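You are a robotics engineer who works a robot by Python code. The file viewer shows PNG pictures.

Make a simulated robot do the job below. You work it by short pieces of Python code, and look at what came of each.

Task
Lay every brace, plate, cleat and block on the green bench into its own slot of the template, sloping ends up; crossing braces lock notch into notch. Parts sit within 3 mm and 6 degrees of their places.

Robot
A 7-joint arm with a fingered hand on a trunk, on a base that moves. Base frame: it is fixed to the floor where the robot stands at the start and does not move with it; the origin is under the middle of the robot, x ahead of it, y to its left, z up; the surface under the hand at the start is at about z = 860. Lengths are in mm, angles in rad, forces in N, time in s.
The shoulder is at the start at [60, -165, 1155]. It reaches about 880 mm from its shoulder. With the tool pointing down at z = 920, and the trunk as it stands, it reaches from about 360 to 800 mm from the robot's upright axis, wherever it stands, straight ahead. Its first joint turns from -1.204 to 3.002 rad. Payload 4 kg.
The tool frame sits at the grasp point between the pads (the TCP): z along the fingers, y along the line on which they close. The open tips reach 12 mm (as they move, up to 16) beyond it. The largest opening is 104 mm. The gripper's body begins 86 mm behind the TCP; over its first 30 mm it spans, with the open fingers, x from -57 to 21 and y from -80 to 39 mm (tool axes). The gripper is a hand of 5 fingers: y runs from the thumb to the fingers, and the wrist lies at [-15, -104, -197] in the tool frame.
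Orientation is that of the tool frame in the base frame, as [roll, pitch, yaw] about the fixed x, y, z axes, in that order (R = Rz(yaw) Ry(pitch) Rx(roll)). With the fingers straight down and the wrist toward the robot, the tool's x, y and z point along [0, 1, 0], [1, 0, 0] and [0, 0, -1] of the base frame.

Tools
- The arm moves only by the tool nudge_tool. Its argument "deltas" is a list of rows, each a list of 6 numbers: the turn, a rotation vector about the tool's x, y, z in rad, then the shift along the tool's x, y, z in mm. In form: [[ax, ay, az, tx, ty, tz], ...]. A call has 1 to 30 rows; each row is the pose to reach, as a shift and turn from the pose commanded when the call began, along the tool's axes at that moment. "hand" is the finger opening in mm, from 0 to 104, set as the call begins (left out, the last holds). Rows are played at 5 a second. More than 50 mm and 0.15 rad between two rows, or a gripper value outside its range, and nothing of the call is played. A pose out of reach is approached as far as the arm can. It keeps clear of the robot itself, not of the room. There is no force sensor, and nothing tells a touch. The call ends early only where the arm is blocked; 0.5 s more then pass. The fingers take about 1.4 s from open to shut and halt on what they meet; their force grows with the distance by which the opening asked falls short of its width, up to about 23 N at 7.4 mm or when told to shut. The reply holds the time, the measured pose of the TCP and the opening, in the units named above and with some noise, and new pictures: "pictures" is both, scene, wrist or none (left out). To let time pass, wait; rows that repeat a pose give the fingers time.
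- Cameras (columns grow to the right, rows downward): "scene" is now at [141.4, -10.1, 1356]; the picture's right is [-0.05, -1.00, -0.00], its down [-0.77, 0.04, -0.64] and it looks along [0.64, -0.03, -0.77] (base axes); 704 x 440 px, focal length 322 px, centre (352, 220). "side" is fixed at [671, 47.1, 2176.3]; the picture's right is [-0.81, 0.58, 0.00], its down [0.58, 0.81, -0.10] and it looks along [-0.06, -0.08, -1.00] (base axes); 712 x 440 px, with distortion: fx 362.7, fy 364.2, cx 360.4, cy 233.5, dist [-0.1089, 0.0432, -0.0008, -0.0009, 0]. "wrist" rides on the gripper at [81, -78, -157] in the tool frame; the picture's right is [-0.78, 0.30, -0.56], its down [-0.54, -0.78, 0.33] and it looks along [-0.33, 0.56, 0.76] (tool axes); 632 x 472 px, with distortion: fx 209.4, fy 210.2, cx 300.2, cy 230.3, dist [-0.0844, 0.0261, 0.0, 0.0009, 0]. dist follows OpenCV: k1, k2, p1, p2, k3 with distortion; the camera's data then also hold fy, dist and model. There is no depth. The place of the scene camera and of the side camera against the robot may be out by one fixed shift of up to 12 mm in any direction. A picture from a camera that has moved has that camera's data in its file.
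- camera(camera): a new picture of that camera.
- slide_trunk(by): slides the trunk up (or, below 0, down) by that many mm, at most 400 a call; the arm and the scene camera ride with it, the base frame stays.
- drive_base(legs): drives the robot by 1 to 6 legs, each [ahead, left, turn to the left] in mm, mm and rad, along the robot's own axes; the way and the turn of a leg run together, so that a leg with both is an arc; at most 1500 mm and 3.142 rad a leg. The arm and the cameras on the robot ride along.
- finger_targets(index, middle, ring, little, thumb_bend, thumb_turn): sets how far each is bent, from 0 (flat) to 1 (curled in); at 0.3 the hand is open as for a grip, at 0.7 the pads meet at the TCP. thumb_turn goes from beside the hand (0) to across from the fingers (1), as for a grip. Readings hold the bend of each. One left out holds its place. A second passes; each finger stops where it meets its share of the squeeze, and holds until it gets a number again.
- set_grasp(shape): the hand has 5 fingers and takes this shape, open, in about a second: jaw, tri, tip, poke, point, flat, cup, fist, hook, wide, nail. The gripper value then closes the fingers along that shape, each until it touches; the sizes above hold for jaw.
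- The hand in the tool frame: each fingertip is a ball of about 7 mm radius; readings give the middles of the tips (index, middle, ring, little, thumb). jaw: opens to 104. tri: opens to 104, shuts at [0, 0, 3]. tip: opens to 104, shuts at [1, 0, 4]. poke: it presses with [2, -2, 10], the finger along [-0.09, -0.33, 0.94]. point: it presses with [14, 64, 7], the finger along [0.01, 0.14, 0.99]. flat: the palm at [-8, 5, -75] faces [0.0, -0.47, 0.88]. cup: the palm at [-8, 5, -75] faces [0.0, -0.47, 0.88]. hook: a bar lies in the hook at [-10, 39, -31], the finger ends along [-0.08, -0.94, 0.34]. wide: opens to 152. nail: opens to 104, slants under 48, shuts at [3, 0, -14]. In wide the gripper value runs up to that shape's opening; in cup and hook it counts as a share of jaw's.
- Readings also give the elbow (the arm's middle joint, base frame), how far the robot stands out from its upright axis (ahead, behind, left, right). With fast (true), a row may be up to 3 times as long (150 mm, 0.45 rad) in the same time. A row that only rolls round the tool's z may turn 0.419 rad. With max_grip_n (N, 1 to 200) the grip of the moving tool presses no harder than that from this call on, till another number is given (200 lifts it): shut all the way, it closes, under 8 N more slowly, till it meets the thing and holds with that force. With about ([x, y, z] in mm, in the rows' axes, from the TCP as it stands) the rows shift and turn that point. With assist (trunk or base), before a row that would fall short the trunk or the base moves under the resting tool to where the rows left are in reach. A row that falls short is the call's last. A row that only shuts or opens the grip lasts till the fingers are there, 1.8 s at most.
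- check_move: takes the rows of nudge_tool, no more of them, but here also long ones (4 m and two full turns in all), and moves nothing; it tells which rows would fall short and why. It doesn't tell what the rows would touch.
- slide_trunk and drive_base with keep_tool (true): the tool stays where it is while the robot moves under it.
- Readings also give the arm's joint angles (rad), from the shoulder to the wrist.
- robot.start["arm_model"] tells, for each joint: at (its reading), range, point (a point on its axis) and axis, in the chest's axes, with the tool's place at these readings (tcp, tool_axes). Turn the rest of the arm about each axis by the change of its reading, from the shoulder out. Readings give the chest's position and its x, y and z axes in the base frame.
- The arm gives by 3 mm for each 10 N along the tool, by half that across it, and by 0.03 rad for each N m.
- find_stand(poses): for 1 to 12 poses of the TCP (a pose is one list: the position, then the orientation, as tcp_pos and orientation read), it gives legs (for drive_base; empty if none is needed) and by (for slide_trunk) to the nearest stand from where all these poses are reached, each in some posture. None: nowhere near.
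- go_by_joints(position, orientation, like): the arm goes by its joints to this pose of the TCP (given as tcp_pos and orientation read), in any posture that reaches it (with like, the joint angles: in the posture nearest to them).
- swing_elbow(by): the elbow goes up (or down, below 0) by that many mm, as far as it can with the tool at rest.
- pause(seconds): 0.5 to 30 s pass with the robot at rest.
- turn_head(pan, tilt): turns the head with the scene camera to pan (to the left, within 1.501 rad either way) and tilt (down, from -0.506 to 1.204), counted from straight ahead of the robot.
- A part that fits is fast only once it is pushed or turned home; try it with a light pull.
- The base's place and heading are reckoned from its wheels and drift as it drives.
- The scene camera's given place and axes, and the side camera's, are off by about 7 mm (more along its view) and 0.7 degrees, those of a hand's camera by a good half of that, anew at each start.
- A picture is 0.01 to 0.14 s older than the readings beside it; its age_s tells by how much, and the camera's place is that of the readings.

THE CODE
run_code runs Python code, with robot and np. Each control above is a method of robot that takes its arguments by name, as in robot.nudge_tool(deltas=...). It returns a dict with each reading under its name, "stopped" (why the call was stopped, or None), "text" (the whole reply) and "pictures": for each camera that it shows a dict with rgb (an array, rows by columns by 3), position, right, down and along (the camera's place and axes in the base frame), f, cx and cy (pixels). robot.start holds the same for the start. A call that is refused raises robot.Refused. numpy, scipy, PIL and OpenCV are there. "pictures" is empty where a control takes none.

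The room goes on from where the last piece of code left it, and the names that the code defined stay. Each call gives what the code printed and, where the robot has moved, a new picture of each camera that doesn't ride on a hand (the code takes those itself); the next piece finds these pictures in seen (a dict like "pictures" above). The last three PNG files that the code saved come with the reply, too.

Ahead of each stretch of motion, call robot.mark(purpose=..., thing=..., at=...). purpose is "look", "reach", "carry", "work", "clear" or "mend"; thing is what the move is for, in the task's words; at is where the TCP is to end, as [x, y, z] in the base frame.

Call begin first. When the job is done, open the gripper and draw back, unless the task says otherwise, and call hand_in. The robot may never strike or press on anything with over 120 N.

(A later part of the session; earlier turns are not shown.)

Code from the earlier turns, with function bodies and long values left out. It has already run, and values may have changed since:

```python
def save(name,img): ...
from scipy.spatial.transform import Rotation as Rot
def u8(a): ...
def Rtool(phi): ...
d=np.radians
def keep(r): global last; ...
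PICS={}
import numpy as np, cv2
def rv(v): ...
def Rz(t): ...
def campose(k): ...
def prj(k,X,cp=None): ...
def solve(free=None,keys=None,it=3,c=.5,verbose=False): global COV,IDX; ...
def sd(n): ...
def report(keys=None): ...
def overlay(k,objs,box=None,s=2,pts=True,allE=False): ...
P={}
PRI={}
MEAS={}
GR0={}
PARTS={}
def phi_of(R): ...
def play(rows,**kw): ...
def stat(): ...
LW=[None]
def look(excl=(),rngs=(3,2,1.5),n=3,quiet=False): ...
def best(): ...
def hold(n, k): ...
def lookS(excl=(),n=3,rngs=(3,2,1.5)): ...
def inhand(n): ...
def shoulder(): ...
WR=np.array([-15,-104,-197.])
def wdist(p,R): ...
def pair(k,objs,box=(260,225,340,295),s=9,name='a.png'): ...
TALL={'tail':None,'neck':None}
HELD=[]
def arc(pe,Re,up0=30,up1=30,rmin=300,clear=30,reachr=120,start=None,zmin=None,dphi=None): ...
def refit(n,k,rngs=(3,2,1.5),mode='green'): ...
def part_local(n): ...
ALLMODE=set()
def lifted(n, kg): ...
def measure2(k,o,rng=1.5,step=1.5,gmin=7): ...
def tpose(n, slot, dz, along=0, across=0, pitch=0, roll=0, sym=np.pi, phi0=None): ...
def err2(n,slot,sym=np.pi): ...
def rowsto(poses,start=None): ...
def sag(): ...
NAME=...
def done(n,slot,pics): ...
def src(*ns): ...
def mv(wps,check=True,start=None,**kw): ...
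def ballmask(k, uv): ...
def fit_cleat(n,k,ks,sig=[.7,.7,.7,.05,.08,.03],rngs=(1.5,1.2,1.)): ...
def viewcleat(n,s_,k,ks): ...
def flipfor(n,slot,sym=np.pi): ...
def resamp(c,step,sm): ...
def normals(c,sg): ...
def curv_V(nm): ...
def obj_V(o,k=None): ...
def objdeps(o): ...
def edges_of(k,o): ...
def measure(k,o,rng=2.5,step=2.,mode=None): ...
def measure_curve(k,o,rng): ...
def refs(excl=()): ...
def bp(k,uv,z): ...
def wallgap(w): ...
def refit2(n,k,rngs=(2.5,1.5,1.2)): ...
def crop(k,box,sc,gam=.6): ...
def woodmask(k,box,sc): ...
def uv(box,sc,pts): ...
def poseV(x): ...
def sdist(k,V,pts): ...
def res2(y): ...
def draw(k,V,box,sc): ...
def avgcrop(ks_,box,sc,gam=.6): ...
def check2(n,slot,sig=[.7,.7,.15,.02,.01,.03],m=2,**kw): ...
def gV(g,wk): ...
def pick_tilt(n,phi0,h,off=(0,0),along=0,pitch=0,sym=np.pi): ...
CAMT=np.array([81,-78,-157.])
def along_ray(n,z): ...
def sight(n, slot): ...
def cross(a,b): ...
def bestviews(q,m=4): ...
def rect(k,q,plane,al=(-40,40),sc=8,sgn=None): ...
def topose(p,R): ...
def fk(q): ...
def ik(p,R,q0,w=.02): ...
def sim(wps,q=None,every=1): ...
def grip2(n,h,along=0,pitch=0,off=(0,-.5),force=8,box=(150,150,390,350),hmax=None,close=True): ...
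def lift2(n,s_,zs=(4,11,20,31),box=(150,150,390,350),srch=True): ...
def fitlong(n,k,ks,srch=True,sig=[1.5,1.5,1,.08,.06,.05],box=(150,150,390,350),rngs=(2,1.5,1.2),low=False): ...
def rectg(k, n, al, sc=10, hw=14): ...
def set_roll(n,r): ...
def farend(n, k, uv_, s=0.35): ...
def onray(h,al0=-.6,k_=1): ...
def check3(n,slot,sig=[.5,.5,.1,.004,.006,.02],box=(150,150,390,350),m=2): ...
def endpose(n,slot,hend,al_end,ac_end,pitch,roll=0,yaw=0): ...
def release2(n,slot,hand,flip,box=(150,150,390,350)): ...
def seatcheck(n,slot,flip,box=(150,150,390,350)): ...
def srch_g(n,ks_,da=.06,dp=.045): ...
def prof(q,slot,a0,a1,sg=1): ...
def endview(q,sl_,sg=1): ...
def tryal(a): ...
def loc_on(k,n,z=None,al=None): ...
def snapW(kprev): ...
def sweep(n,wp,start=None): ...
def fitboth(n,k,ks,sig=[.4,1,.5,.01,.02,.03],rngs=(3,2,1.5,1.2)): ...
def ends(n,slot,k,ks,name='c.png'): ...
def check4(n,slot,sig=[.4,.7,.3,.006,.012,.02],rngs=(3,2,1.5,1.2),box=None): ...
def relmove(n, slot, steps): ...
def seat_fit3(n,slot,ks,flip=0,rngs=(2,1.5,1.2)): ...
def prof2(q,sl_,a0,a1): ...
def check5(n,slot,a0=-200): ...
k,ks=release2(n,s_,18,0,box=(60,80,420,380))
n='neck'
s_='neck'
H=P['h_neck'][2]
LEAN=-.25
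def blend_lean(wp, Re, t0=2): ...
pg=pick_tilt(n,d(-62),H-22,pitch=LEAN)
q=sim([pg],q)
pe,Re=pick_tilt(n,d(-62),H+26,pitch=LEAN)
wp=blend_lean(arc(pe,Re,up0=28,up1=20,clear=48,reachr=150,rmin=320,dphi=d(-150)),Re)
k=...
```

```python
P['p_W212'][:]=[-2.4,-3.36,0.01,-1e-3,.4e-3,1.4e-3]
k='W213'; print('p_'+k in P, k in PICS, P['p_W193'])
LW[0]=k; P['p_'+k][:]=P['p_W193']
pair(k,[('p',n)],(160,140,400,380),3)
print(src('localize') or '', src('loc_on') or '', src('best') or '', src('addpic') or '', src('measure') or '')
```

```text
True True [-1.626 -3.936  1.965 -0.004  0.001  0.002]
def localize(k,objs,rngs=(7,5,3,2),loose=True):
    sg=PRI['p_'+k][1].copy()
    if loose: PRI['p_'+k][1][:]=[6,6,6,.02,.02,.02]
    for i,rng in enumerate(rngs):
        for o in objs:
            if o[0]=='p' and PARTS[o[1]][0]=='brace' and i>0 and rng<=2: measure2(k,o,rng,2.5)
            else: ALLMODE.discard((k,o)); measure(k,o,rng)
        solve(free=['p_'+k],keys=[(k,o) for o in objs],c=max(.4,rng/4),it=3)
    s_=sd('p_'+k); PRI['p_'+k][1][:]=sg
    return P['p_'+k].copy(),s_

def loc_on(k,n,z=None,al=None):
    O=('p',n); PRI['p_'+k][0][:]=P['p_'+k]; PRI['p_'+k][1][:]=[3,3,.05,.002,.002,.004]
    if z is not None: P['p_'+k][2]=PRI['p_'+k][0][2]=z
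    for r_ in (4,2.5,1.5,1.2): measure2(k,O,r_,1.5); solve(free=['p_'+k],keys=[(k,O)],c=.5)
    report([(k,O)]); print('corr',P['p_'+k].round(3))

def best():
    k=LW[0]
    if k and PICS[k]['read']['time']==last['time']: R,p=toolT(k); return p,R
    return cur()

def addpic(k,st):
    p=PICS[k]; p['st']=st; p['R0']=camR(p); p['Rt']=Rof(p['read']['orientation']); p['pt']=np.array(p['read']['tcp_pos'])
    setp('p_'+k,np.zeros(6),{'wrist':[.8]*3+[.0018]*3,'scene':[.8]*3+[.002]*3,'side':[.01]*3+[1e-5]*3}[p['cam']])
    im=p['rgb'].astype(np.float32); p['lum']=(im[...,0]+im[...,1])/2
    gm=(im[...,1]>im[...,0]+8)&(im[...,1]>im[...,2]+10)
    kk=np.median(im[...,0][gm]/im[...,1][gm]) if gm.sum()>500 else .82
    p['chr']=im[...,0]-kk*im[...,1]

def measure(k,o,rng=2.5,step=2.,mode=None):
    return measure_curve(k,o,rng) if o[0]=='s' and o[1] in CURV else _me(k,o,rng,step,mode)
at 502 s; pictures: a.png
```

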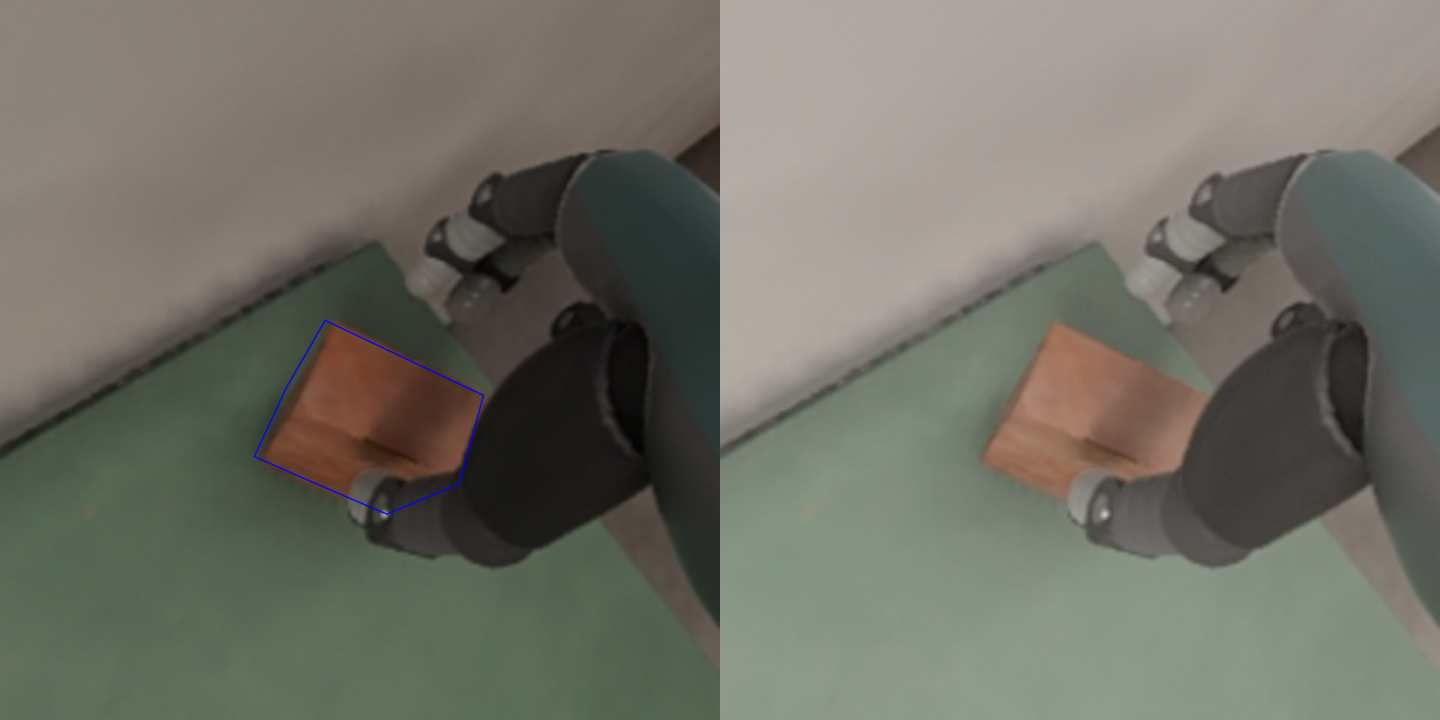

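```python
for q in list(MEAS):
    if q[1]==('p',n): MEAS.pop(q)
PRI['o_'+n][0][:]=P['o_'+n]; PRI['o_'+n][1][:3]=[5,5,.1]
refit(n,k,(5,4,3,2,1.5)); print(P['o_'+n]); pair(k,[('p',n)],(220,220,340,330),6)
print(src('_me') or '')
```

```text
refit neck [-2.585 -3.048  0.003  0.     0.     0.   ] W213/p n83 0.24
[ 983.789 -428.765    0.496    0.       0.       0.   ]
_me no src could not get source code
at 502 s; pictures: a.png
```

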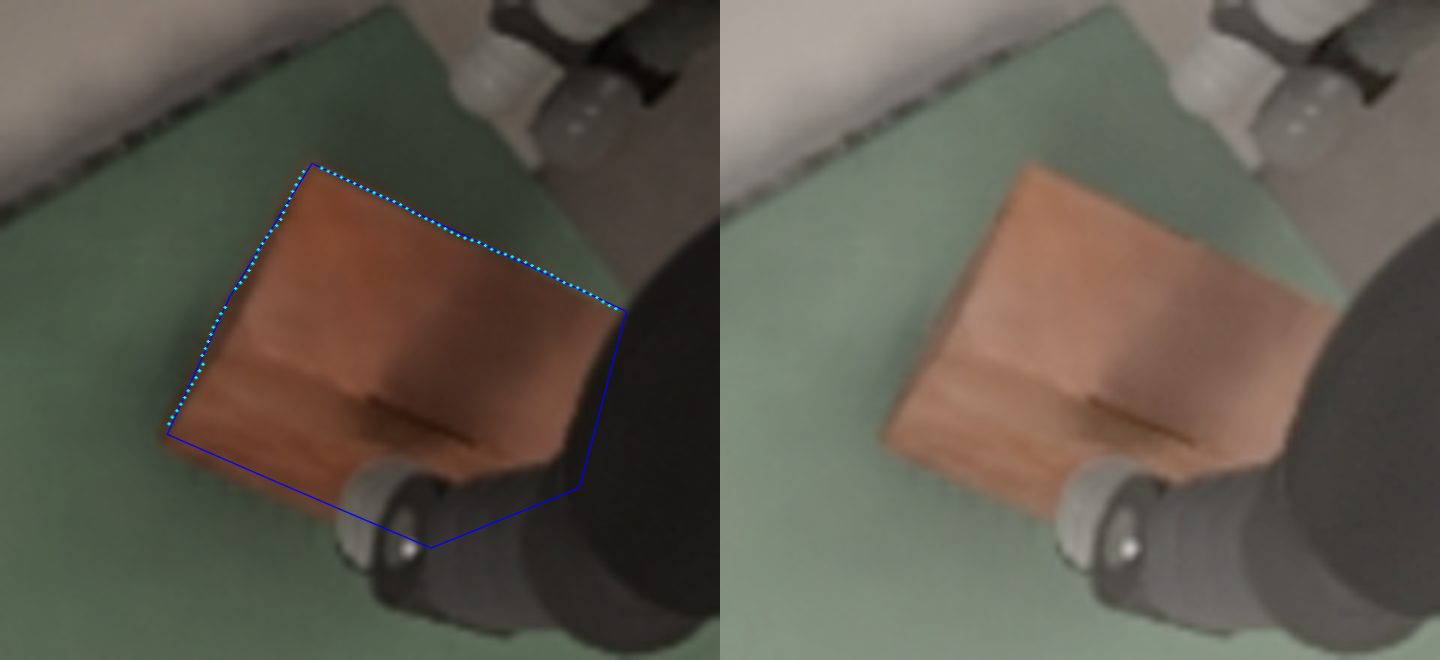

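```python
O=('p',n); V=obj_V(O,k); cand=[]
for q in PICS:
    if 'R0' not in PICS[q] or 'p_'+q not in P: continue
    try:
        Rc,pc=campose(q)[:2]; U=np.array(prj(q,V)).reshape(-1,2); hh,ww=PICS[q]['rgb'].shape[:2]
    except Exception as e_: continue
    dist=np.linalg.norm(V.mean(0)-pc); dep=(V.mean(0)-pc)@Rc[:,2]
    if dep>.45*dist and U.min()>4 and U[:,0].max()<ww-4 and U[:,1].max()<hh-4 and dist<900: cand.append((q,round(dist),np.ptp(U,axis=0).round()))
print(cand)
ims=[]
for q,_,_ in sorted(cand,key=lambda a:a[1])[:12]:
    U=np.array(prj(q,V)).reshape(-1,2); c=U.mean(0); r=int(np.ptp(U,axis=0).max()/2+6); b=[int(c[0])-r,int(c[1])-r,int(c[0])+r,int(c[1])+r]
    if min(b)<0 or b[2]>PICS[q]['rgb'].shape[1] or b[3]>PICS[q]['rgb'].shape[0]: continue
    im=cv2.resize(u8(255*(overlay(q,[O],b,8)/255.)**.7),(360,360)); cv2.putText(im,q,(3,20),0,.6,(255,255,0),2); ims.append(im)
while len(ims)%4: ims.append(np.zeros((360,360,3),np.uint8))
save('a.png',np.vstack([np.hstack(ims[i:i+4]) for i in range(0,len(ims),4)]))
```

```text
[('W0', 697, array([27., 35.])), ('W1', 711, array([33., 28.])), ('W2', 711, array([33., 28.])), ('W3', 582, array([49., 58.])), ('W4', 570, array([54., 67.])), ('W8', 576, array([51., 61.])), ('W9', 712, array([37., 35.])), ('W29', 683, array([43., 39.])), ('W30', 677, array([44., 40.])), ('W31', 686, array([41., 38.])), ('W39', 509, array([55., 51.])), ('W40', 503, array([57., 53.])), ('W41', 511, array([53., 50.])), ('W82', 877, array([40., 25.])), ('W83', 869, array([42., 26.])), ('W84', 875, array([40., 24.])), ('W85', 864, array([50., 27.])), ('W86', 866, array([49., 27.])), ('W101', 457, array([91., 70.])), ('W102', 456, array([97., 74.])), ('W103', 467, array([82., 63.])), ('W109', 366, array([82., 57.])), ('W110', 359, array([85., 60.])),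 ('W111', 371, array([77., 55.])), ('W132', 289, array([80., 77.])), ('W133', 280, array([85., 83.])), ('W134', 295, array([76., 73.])), ('W135', 276, array([87., 84.])), ('W136', 278, array([86., 84.])), ('W137', 291, array([78., 74.])), ('W178', 792, array([52., 31.])), ('W179', 788, array([53., 31.])), ('W180', 786, array([57., 32.])), ('W181', 785, array([58., 32.])), ('W182', 793, array([49., 30.])), ('W190', 393, array([88., 52.])), ('W191', 382, array([97., 57.])), ('W192', 382, array([97., 57.])), ('W193', 399, array([81., 47.])), ('W213', 258, array([77., 64.]))]
at 502 s; pictures: a.png
```

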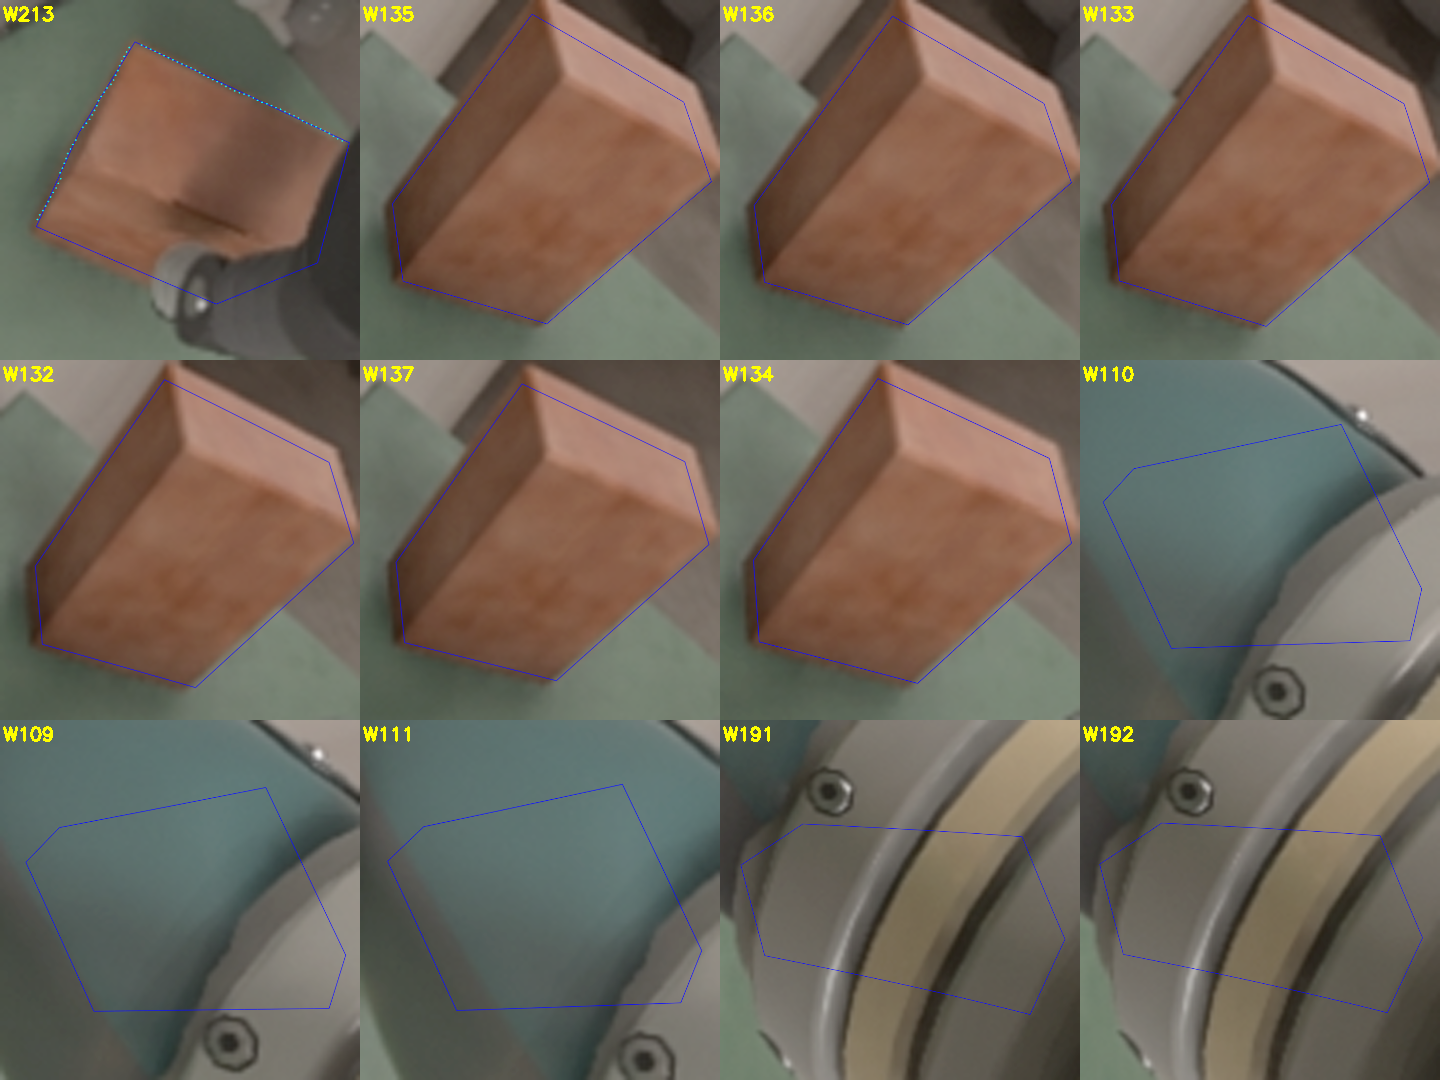

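```python
P['h_neck'][2]=85; P['o_neck'][:2]=[985.5,-427]
PRI['h_neck'][0][:]=P['h_neck']; PRI['h_neck'][1][:]=[.05,.05,5]
PRI['o_'+n][0][:]=P['o_'+n]; PRI['o_'+n][1][:3]=[5,5,.1]
qs=['W135','W132','W137']
for rng in (4,3,2,1.5):
    for q in qs: measure2(q,O,rng,1.2)
    solve(free=['o_'+n,'h_neck'],keys=[(q,O) for q in qs],c=.5)
print(P['o_neck'],P['h_neck'],sd('h_neck')); report([(q,O) for q in qs])
H=P['h_neck'][2]
for q in qs: MEAS.pop((q,O))
PRI['o_'+n][0][:]=P['o_'+n]; PRI['o_'+n][1][:3]=[4,4,.05]
ALLMODE.discard((k,O)); refit(n,k,(5,4,3,2,1.5)); print(P['o_'+n]); pair(k,[O],(220,220,340,330),6)
U=np.array(prj('W135',obj_V(O,k))).reshape(-1,2); pair('W135',[O],[int(U[:,0].min()-8),int(U[:,1].min()-8),int(U[:,0].max()+8),int(U[:,1].max()+8)],6,'b.png')
```

```text
[ 986.293 -423.759    0.503    0.       0.       0.   ] [63.964 34.017 87.487] [0.048 0.046 0.078]
W135/p n216 0.24; W132/p n232 0.33; W137/p n216 0.27
refit neck [-3.983 -1.578 -0.01   0.     0.     0.   ] W213/p n113 0.37
[ 982.31  -425.337    0.493    0.       0.       0.   ]
at 502 s; pictures: a.png, b.png
```

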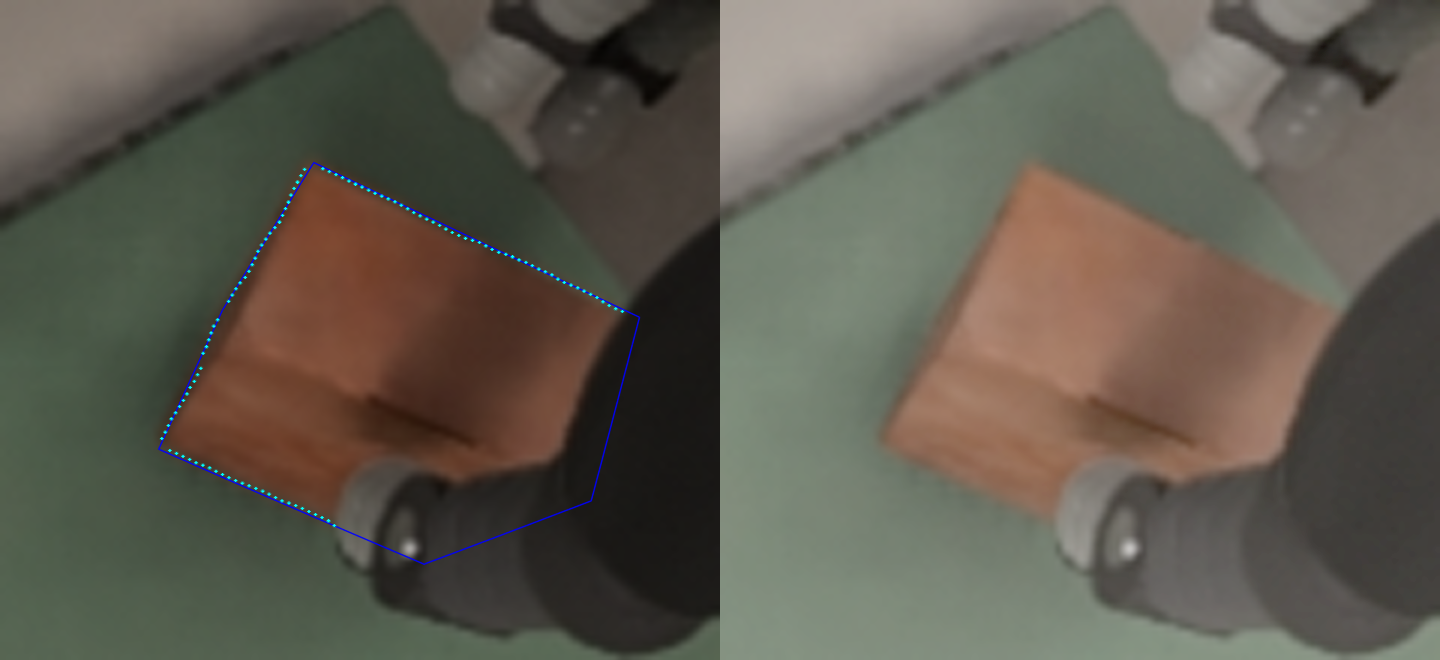

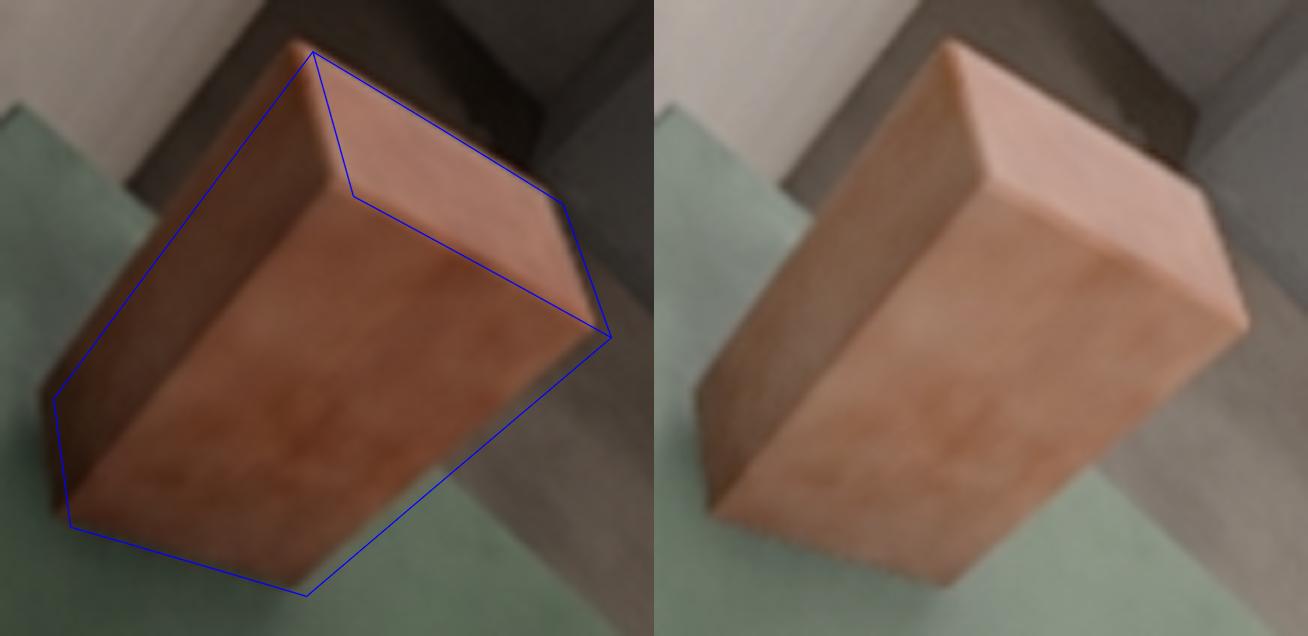

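```python
pe,Re=pick_tilt(n,d(-62),H-22,pitch=LEAN); print(best()[0],pe)
robot.mark(purpose='reach',thing=NAME[n],at=list(pe))
mv([(pe+[0,0,28],Re),(pe,Re)],vmax=12,rad=6); stat(); keep(robot.pause(seconds=.5))
k=snapW(k); PRI['o_'+n][0][:]=P['o_'+n]; refit(n,k,(4,3,2,1.5)); pe,Re=pick_tilt(n,d(-62),H-22,pitch=LEAN); print('off',(best()[0]-pe)@Re, 'rot',Rot.from_matrix(Re.T@best()[1]).as_rotvec())
pair(k,[O],(200,190,360,340),5)
```

```text
[ 984.43  -425.211  967.287] [ 982.31  -425.337  925.574]
5 rows
t 503.6 tcp [ 986.3 -421.9  923.5] phi -61.96 zaxis [0.224 0.116] open 57.1 q [ 1.07  1.56 -1.6   0.96  1.23 -0.65  1.46] elbow [590.2, -298.3, 1242.5]
  tips [[8.5, 36.2, 3.7], [-8.3, 36.3, 3.5], [-25.6, -7.1, -55.1], [-35.8, -8.3, -61.4], [0.0, -37.4, 3.6]]
refit neck [ 1.247 -0.368  0.003  0.     0.     0.   ] W214/p n85 0.35
off [-0.306  0.312  0.594] rot [-0.004  0.004  0.004]
at 504 s; pictures: scene, side, a.png
```

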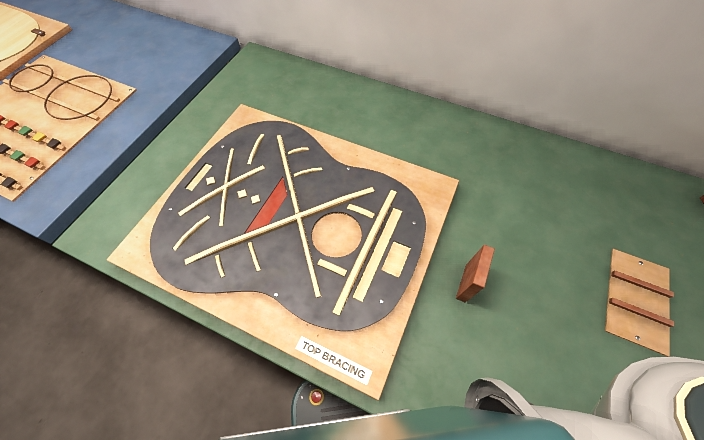

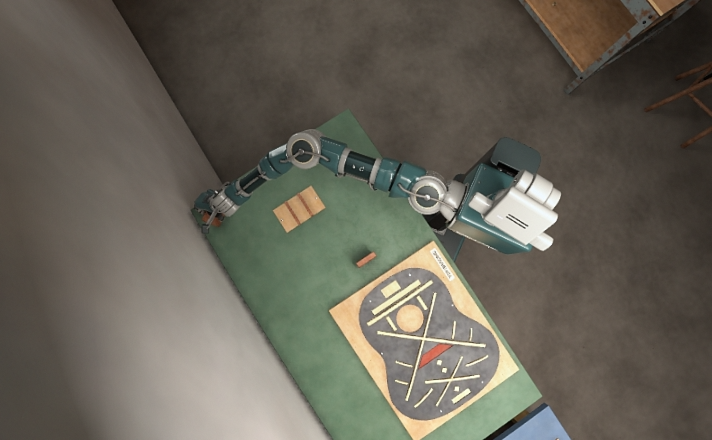

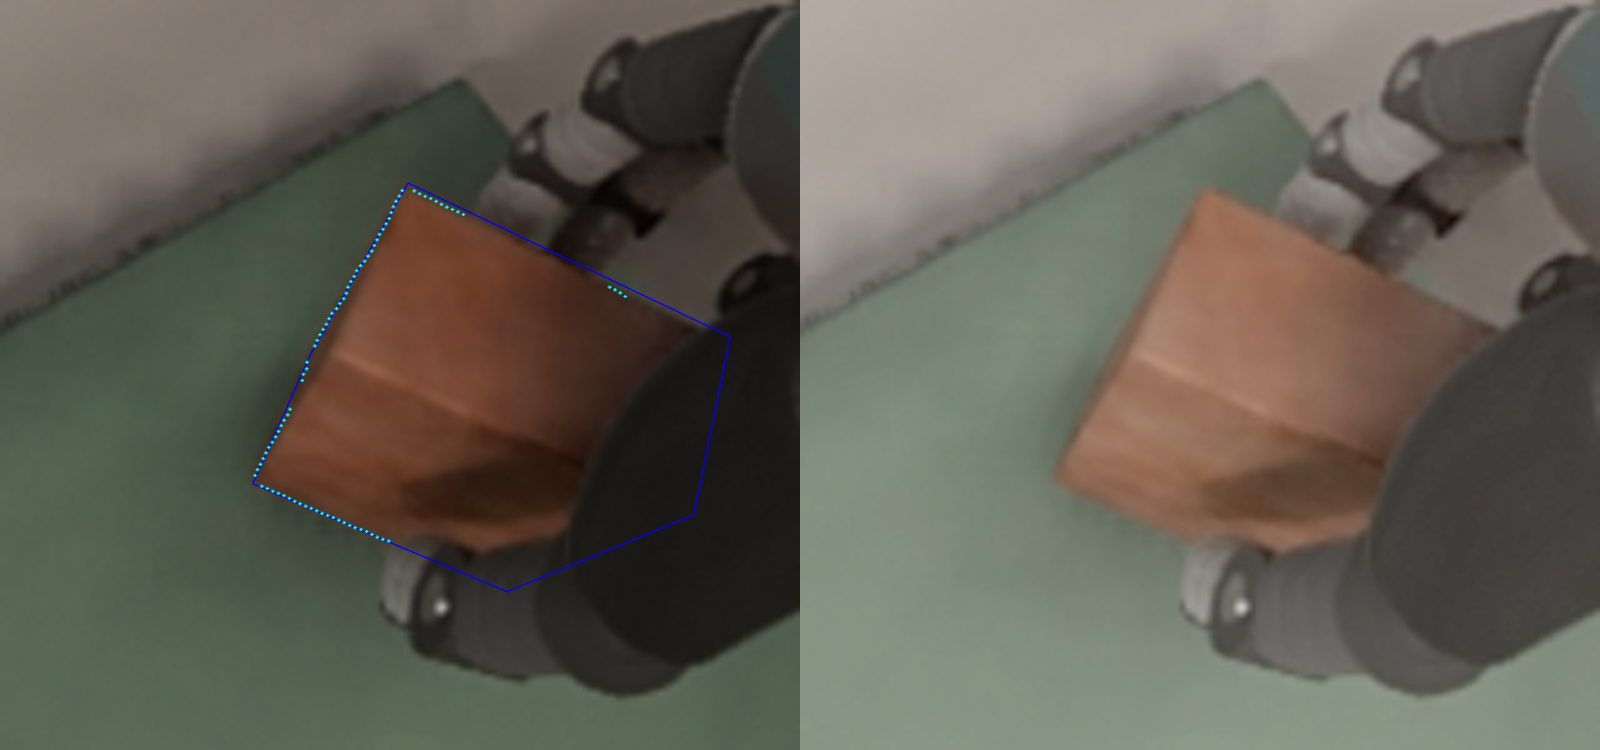

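```python
play([[0,0,0,0,0,0]],hand=0,max_grip_n=16); stat(); print(sag())
kg=snapW(k); PRI['o_'+n][0][:]=P['o_'+n]; PRI['o_'+n][1][:3]=[2,2,.05]
PRI['h_neck'][0][:]=P['h_neck']; PRI['h_neck'][1][:]=[.02,.02,1.5]
for rng in (3,2,1.5):
    measure2(kg,O,rng,1.2); solve(free=['o_'+n],keys=[(kg,O)],c=.5)
report([(kg,O)]); print(P['o_'+n]); hold(n,kg); print(P['g_'+n],Rot.from_matrix(GR0[n]).as_euler('xyz'))
pair(kg,[O],(200,190,360,340),5)
```

```text
t 506.0 tcp [ 986.1 -422.3  923.5] phi -62.04 zaxis [0.222 0.117] open 28.7 q [ 1.07  1.56 -1.6   0.96  1.23 -0.65  1.47] elbow [590.2, -298.3, 1242.5]
  tips [[9.5, 20.0, 3.8], [-8.3, 19.5, 3.9], [-24.9, -6.7, -60.1], [-35.5, -7.1, -65.9], [0.2, -23.5, 2.9]]
[ 1.458  1.586 -1.33 ]
W215/p n52 0.58
[ 983.667 -425.891    0.535    0.       0.       0.   ]
[-16.141  -0.312  62.691   0.      0.      0.   ] [-3.127 -0.254 -0.046]
at 506 s; pictures: scene, side, a.png
```

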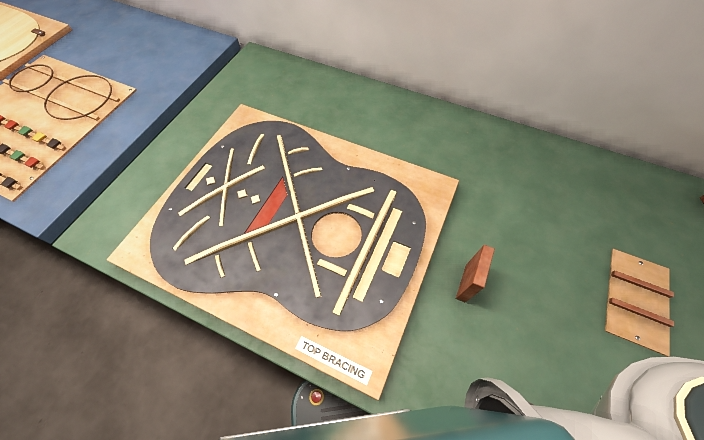

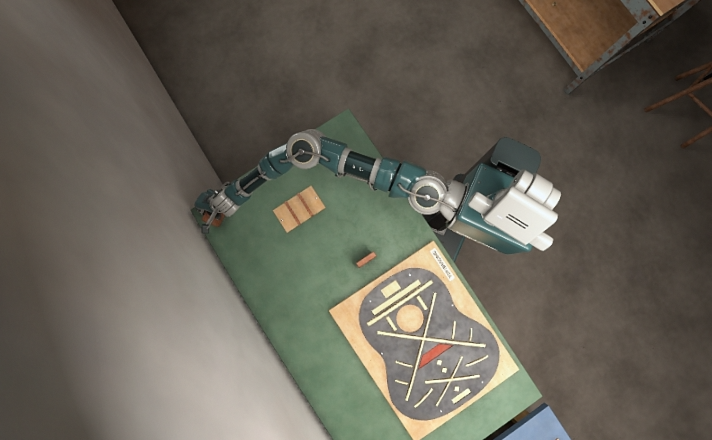

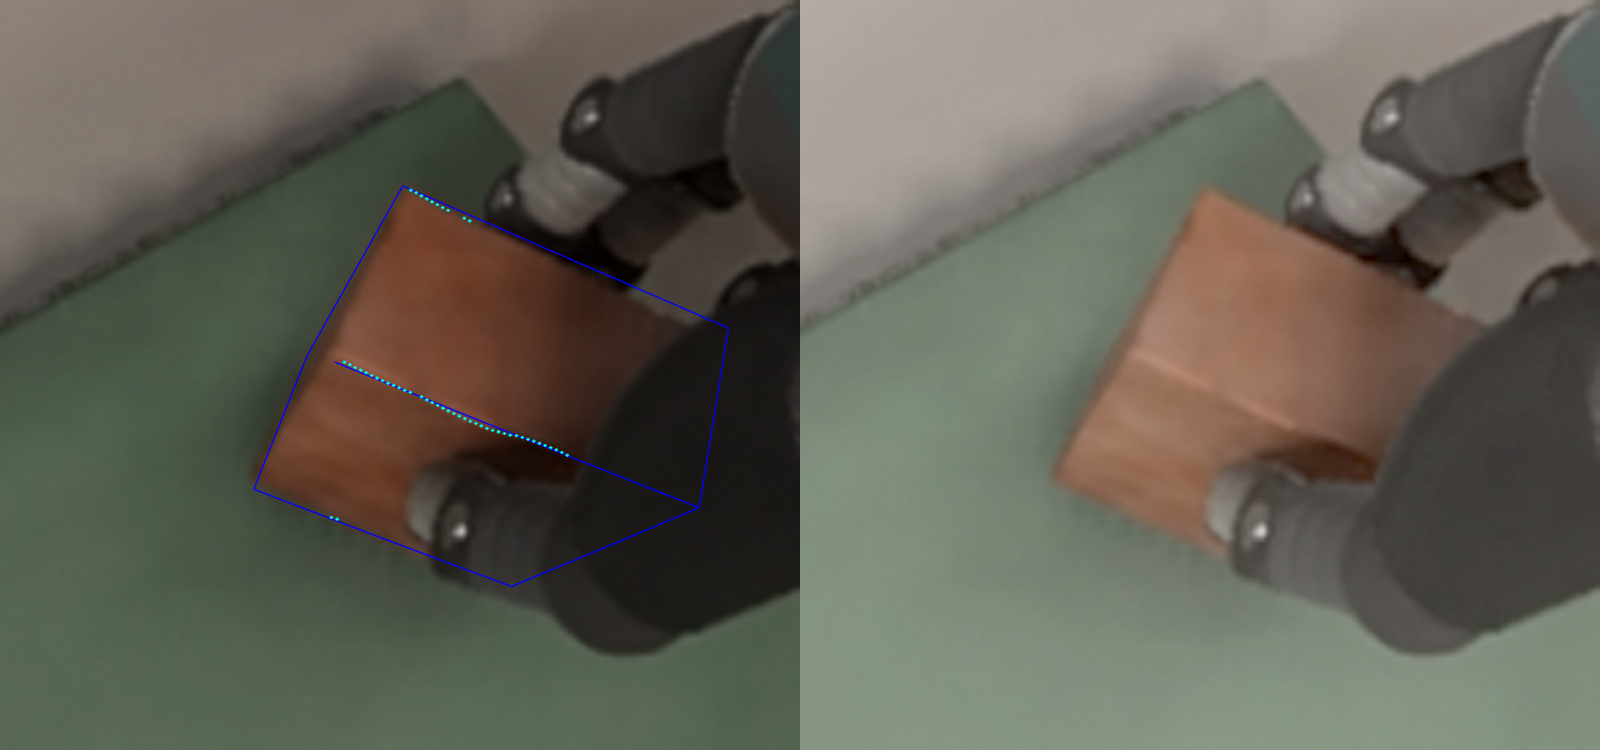

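```python
P['o_'+n][2]=.496; P['h_neck'][2]=86.3; H=86.3; PRI['o_'+n][0][:]=P['o_'+n]; ALLMODE.discard((kg,O)); MEAS.pop((kg,O),None)
refit(n,kg,(3,2,1.5)); hold(n,kg); print(P['g_'+n],Rot.from_matrix(GR0[n]).as_euler('xyz')); lifted(n,kg); HELD.append(n)
robot.mark(purpose='carry',thing=NAME[n],at=[*P['s_'+s_][:2],945])
p,R=best(); play(rowsto([(p+v,R) for v in ([0,0,4],[0,0,11],[-3,2,20],[-7,5,28])])); stat(); keep(robot.pause(seconds=.5))
k=snapW(kg); pair(k,[('g',n)],(200,190,360,340),5)
```

```text
refit neck [-0.163  0.342 -0.009  0.     0.     0.   ] W215/p n91 0.31
[-16.124  -0.69   62.694   0.      0.      0.   ] [-3.139 -0.254  0.004]
t 507.3 tcp [ 978.6 -418.6  954. ] phi -62.01 zaxis [0.223 0.115] open 27.3 q [ 1.1   1.62 -1.55  1.07  1.17 -0.73  1.48] elbow [571.7, -308.4, 1255.7]
  tips [[9.5, 20.0, 3.8], [-8.7, 20.4, 4.2], [-24.5, -4.2, -66.3], [-36.5, -6.2, -70.9], [0.2, -23.5, 2.9]]
at 508 s; pictures: scene, side, a.png
```

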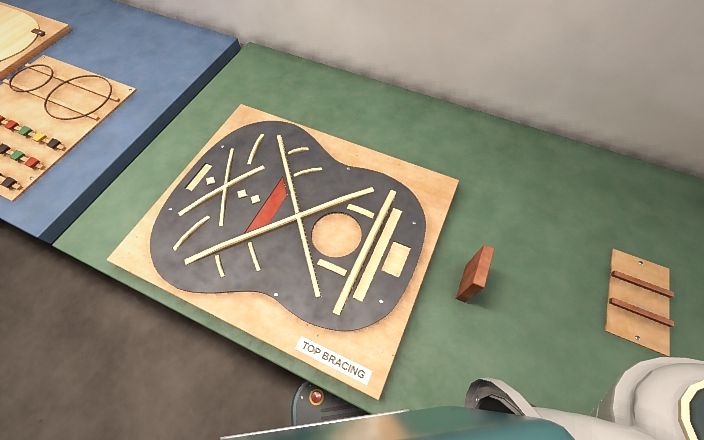

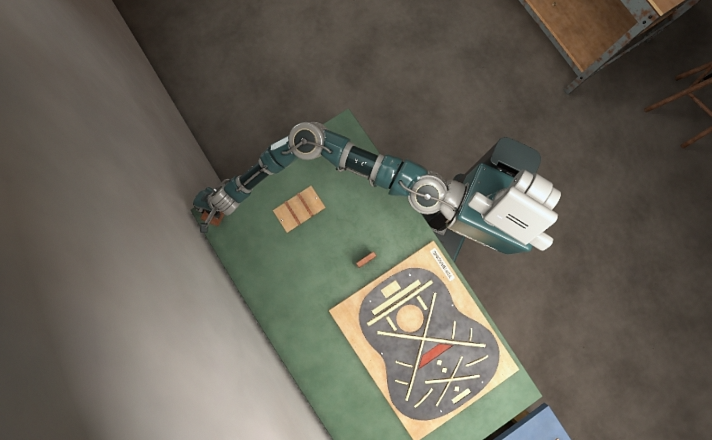

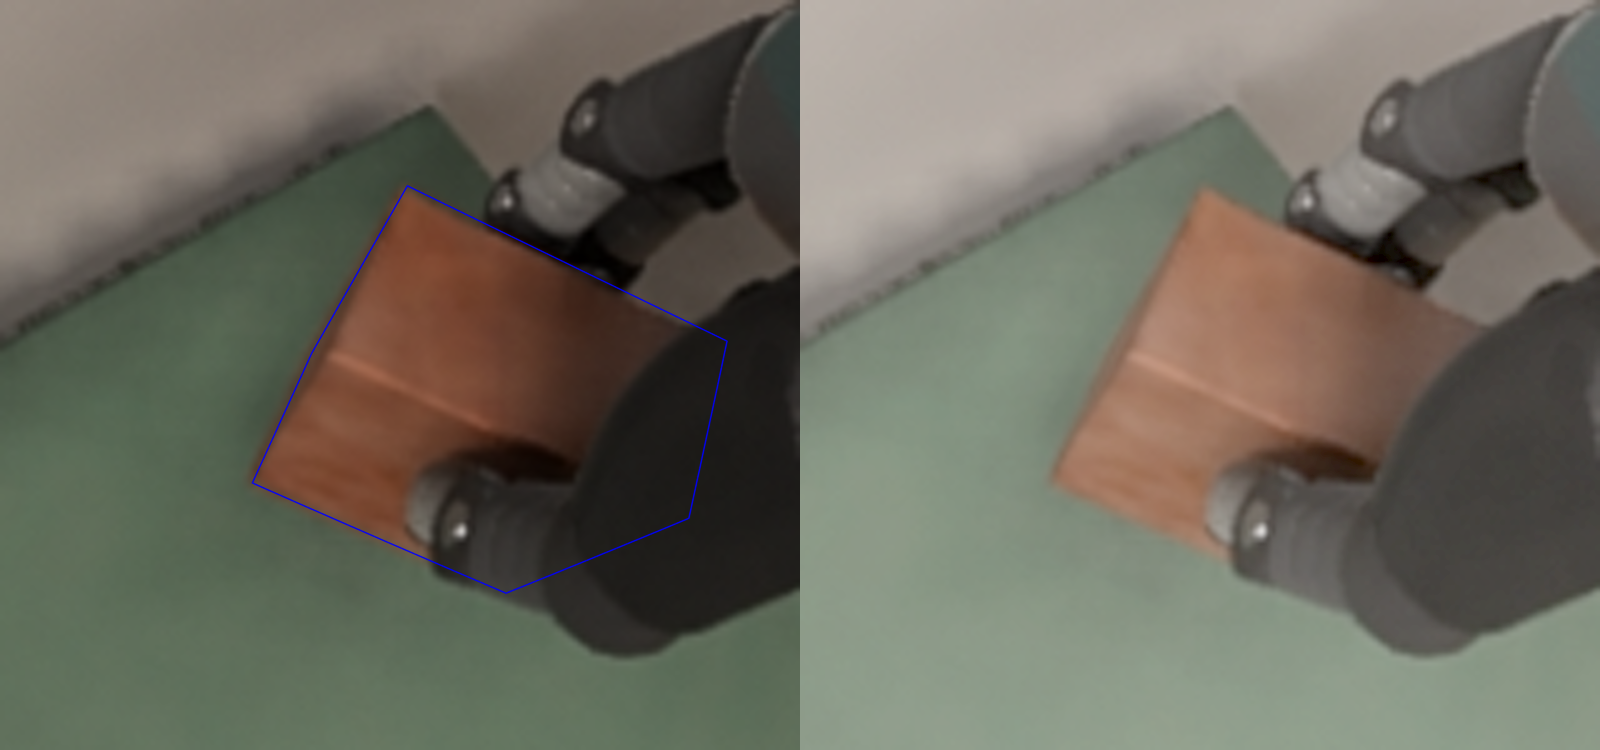

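```python
pe,Re=tpose(n,s_,24,0,0,0,0,phi0=d(88)); p0,R0=best(); df=(phi_of(Re)-phi_of(R0))%(2*np.pi); print(pe,np.degrees(df))
from scipy.interpolate import CubicSpline
K=np.array([p0,[950,-360,982],[905,-230,995],[850,-90,998],[785,35,998],[700,135,993],[636,158,983],pe]); sK=np.r_[0,np.cumsum(np.linalg.norm(np.diff(K,axis=0),axis=1))]; cs=CubicSpline(sK/sK[-1],K,bc_type='natural')
def turnpath(cs,R0,Re,df,N=16,t0=0.02,t1=.92):
    out=[]; Rm=rv(np.array([0,0,df]))@R0; dl=Rot.from_matrix(Rm.T@Re).as_rotvec()
    for t in np.linspace(0,1,N+1)[1:]:
        u=np.clip((t-t0)/(t1-t0),0,1); out.append((cs(t),rv(np.array([0,0,df*u]))@R0@rv(dl*u)))
    return out
wp=turnpath(cs,R0,Re,df)
def boxsweep(n,wp,other):
    Rg,tg=inhand(n); V=part_local(n); a=P['h_'+other]; o=P['o_'+other] if TALL[other] is None else P['s_'+other]; out=[]
    for p,R in wp:
        X=(V@Rg.T+tg)@R.T+p; E=np.vstack([X[i]+(X[(i+1)%4]-X[i])*t for i in range(4) for t in np.linspace(0,1,9)]); l=(E-np.r_[o[:2],0])@Rz(o[2])
        out.append([*p,np.min(np.hypot(np.maximum(abs(l[:,0])-a[0]/2,0),np.maximum(abs(l[:,1])-a[1]/2,0))),X[:,2].min()])
    return np.array(out).round(0)
print(boxsweep(n,wp,'tail')); print(wallgap(wp)); q=sim(wp,every=3)
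```

```text
[616.476 159.381 968.334] 150.15253259435562
[[ 960. -384.  973.  477.  908.]
 [ 944. -344.  986.  433.  922.]
 [ 929. -302.  993.  386.  928.]
 [ 914. -258.  995.  341.  930.]
 [ 900. -215.  995.  296.  930.]
 [ 884. -172.  996.  254.  931.]
 [ 867. -130.  997.  213.  932.]
 [ 849.  -88.  998.  175.  933.]
 [ 830.  -47.  999.  140.  934.]
 [ 809.   -7.  999.  110.  934.]
 [ 786.   33.  998.   86.  933.]
 [ 762.   72.  996.   73.  931.]
 [ 734.  108.  994.   78.  929.]
 [ 698.  136.  993.   92.  928.]
 [ 655.  154.  990.  105.  925.]
 [ 616.  159.  968.  109.  904.]]
[ 60.  71.  83.  97. 112. 130. 139. 149. 163. 181. 204. 231. 265. 309. 345. 383.]
[ 960. -384.  973.] -55 [ 1.11  1.72 -1.53  1.25  1.14 -0.73  1.44] err 0.000 elbow [ 546. -322. 1271.] wrist [ 875. -355. 1118.]
[ 914. -258.  995.] -24 [ 1.12  1.88 -1.5   1.65  1.25 -0.59  1.06] err 0.000 elbow [ 499. -338. 1295.] wrist [ 827. -278. 1139.]
[ 867. -130.  997.] 8 [ 1.14  1.88 -1.49  1.87  1.52 -0.53  0.52] err 0.001 elbow [ 500. -338. 1293.] wrist [ 803. -192. 1141.]
[809.  -7. 999.] 39 [ 1.19  1.75 -1.47  2.    1.74 -0.63  0.05] err 0.000 elbow [ 536. -327. 1274.] wrist [ 786.  -94. 1143.]
[734. 108. 994.] 70 [ 1.21  1.5  -1.45  2.09  1.82 -0.77 -0.21] err 0.000 elbow [ 604. -287. 1244.] wrist [ 759.   22. 1138.]
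[616. 159. 968.] 88 [ 1.16  1.36 -1.51  2.31  1.61 -0.75 -0.13] err 0.001 elbow [ 635. -258. 1222.] wrist [ 667.   86. 1113.]
at 508 s; pictures: none, as the robot has not moved
```

```python
mv(wp); stat(); keep(robot.pause(seconds=.5))
k=look(excl=[s_]); ks=lookS(excl=[s_]); e=err2(n,s_)
def showblk(n,slot,k,ks,m=10):
    for q,nm in((k,'a.png'),(ks,'b.png')):
        U=np.vstack([np.array(prj(q,obj_V(o,q))).reshape(-1,2) for o in (('g',n),('s',slot))]); b=[int(U[:,0].min()-m),int(U[:,1].min()-m),int(U[:,0].max()+m),int(U[:,1].max()+m)]
        pair(q,[('g',n),('s',slot)],b,min(800//(b[2]-b[0]),900//(b[3]-b[1])),nm)
showblk(n,s_,k,ks)
```

```text
30 rows
t 514.8 tcp [619.1 163.4 971.3] phi 87.94 zaxis [-0.258  0.017] open 27.3 q [ 1.16  1.35 -1.5   2.31  1.61 -0.76 -0.11] elbow [640.1, -258.1, 1220.8]
  tips [[9.5, 20.0, 3.8], [-8.7, 20.4, 4.2], [-24.5, -4.2, -66.3], [-36.5, -6.2, -70.9], [0.2, -23.5, 2.9]]
W217 corr [-1.94 -2.06  1.01] [ 0.  -0.6 -0.6] sd [0.11 0.1  0.19] W217/p n91 0.24; W217/s n198 0.10
ERR along -1.76 across 1.67 (ends +1.78/-1.57) h 27.26 (ends 27.47/27.04) yaw 3.2 pitch -7 roll -5
at 515 s; pictures: scene, side, a.png, b.png
```

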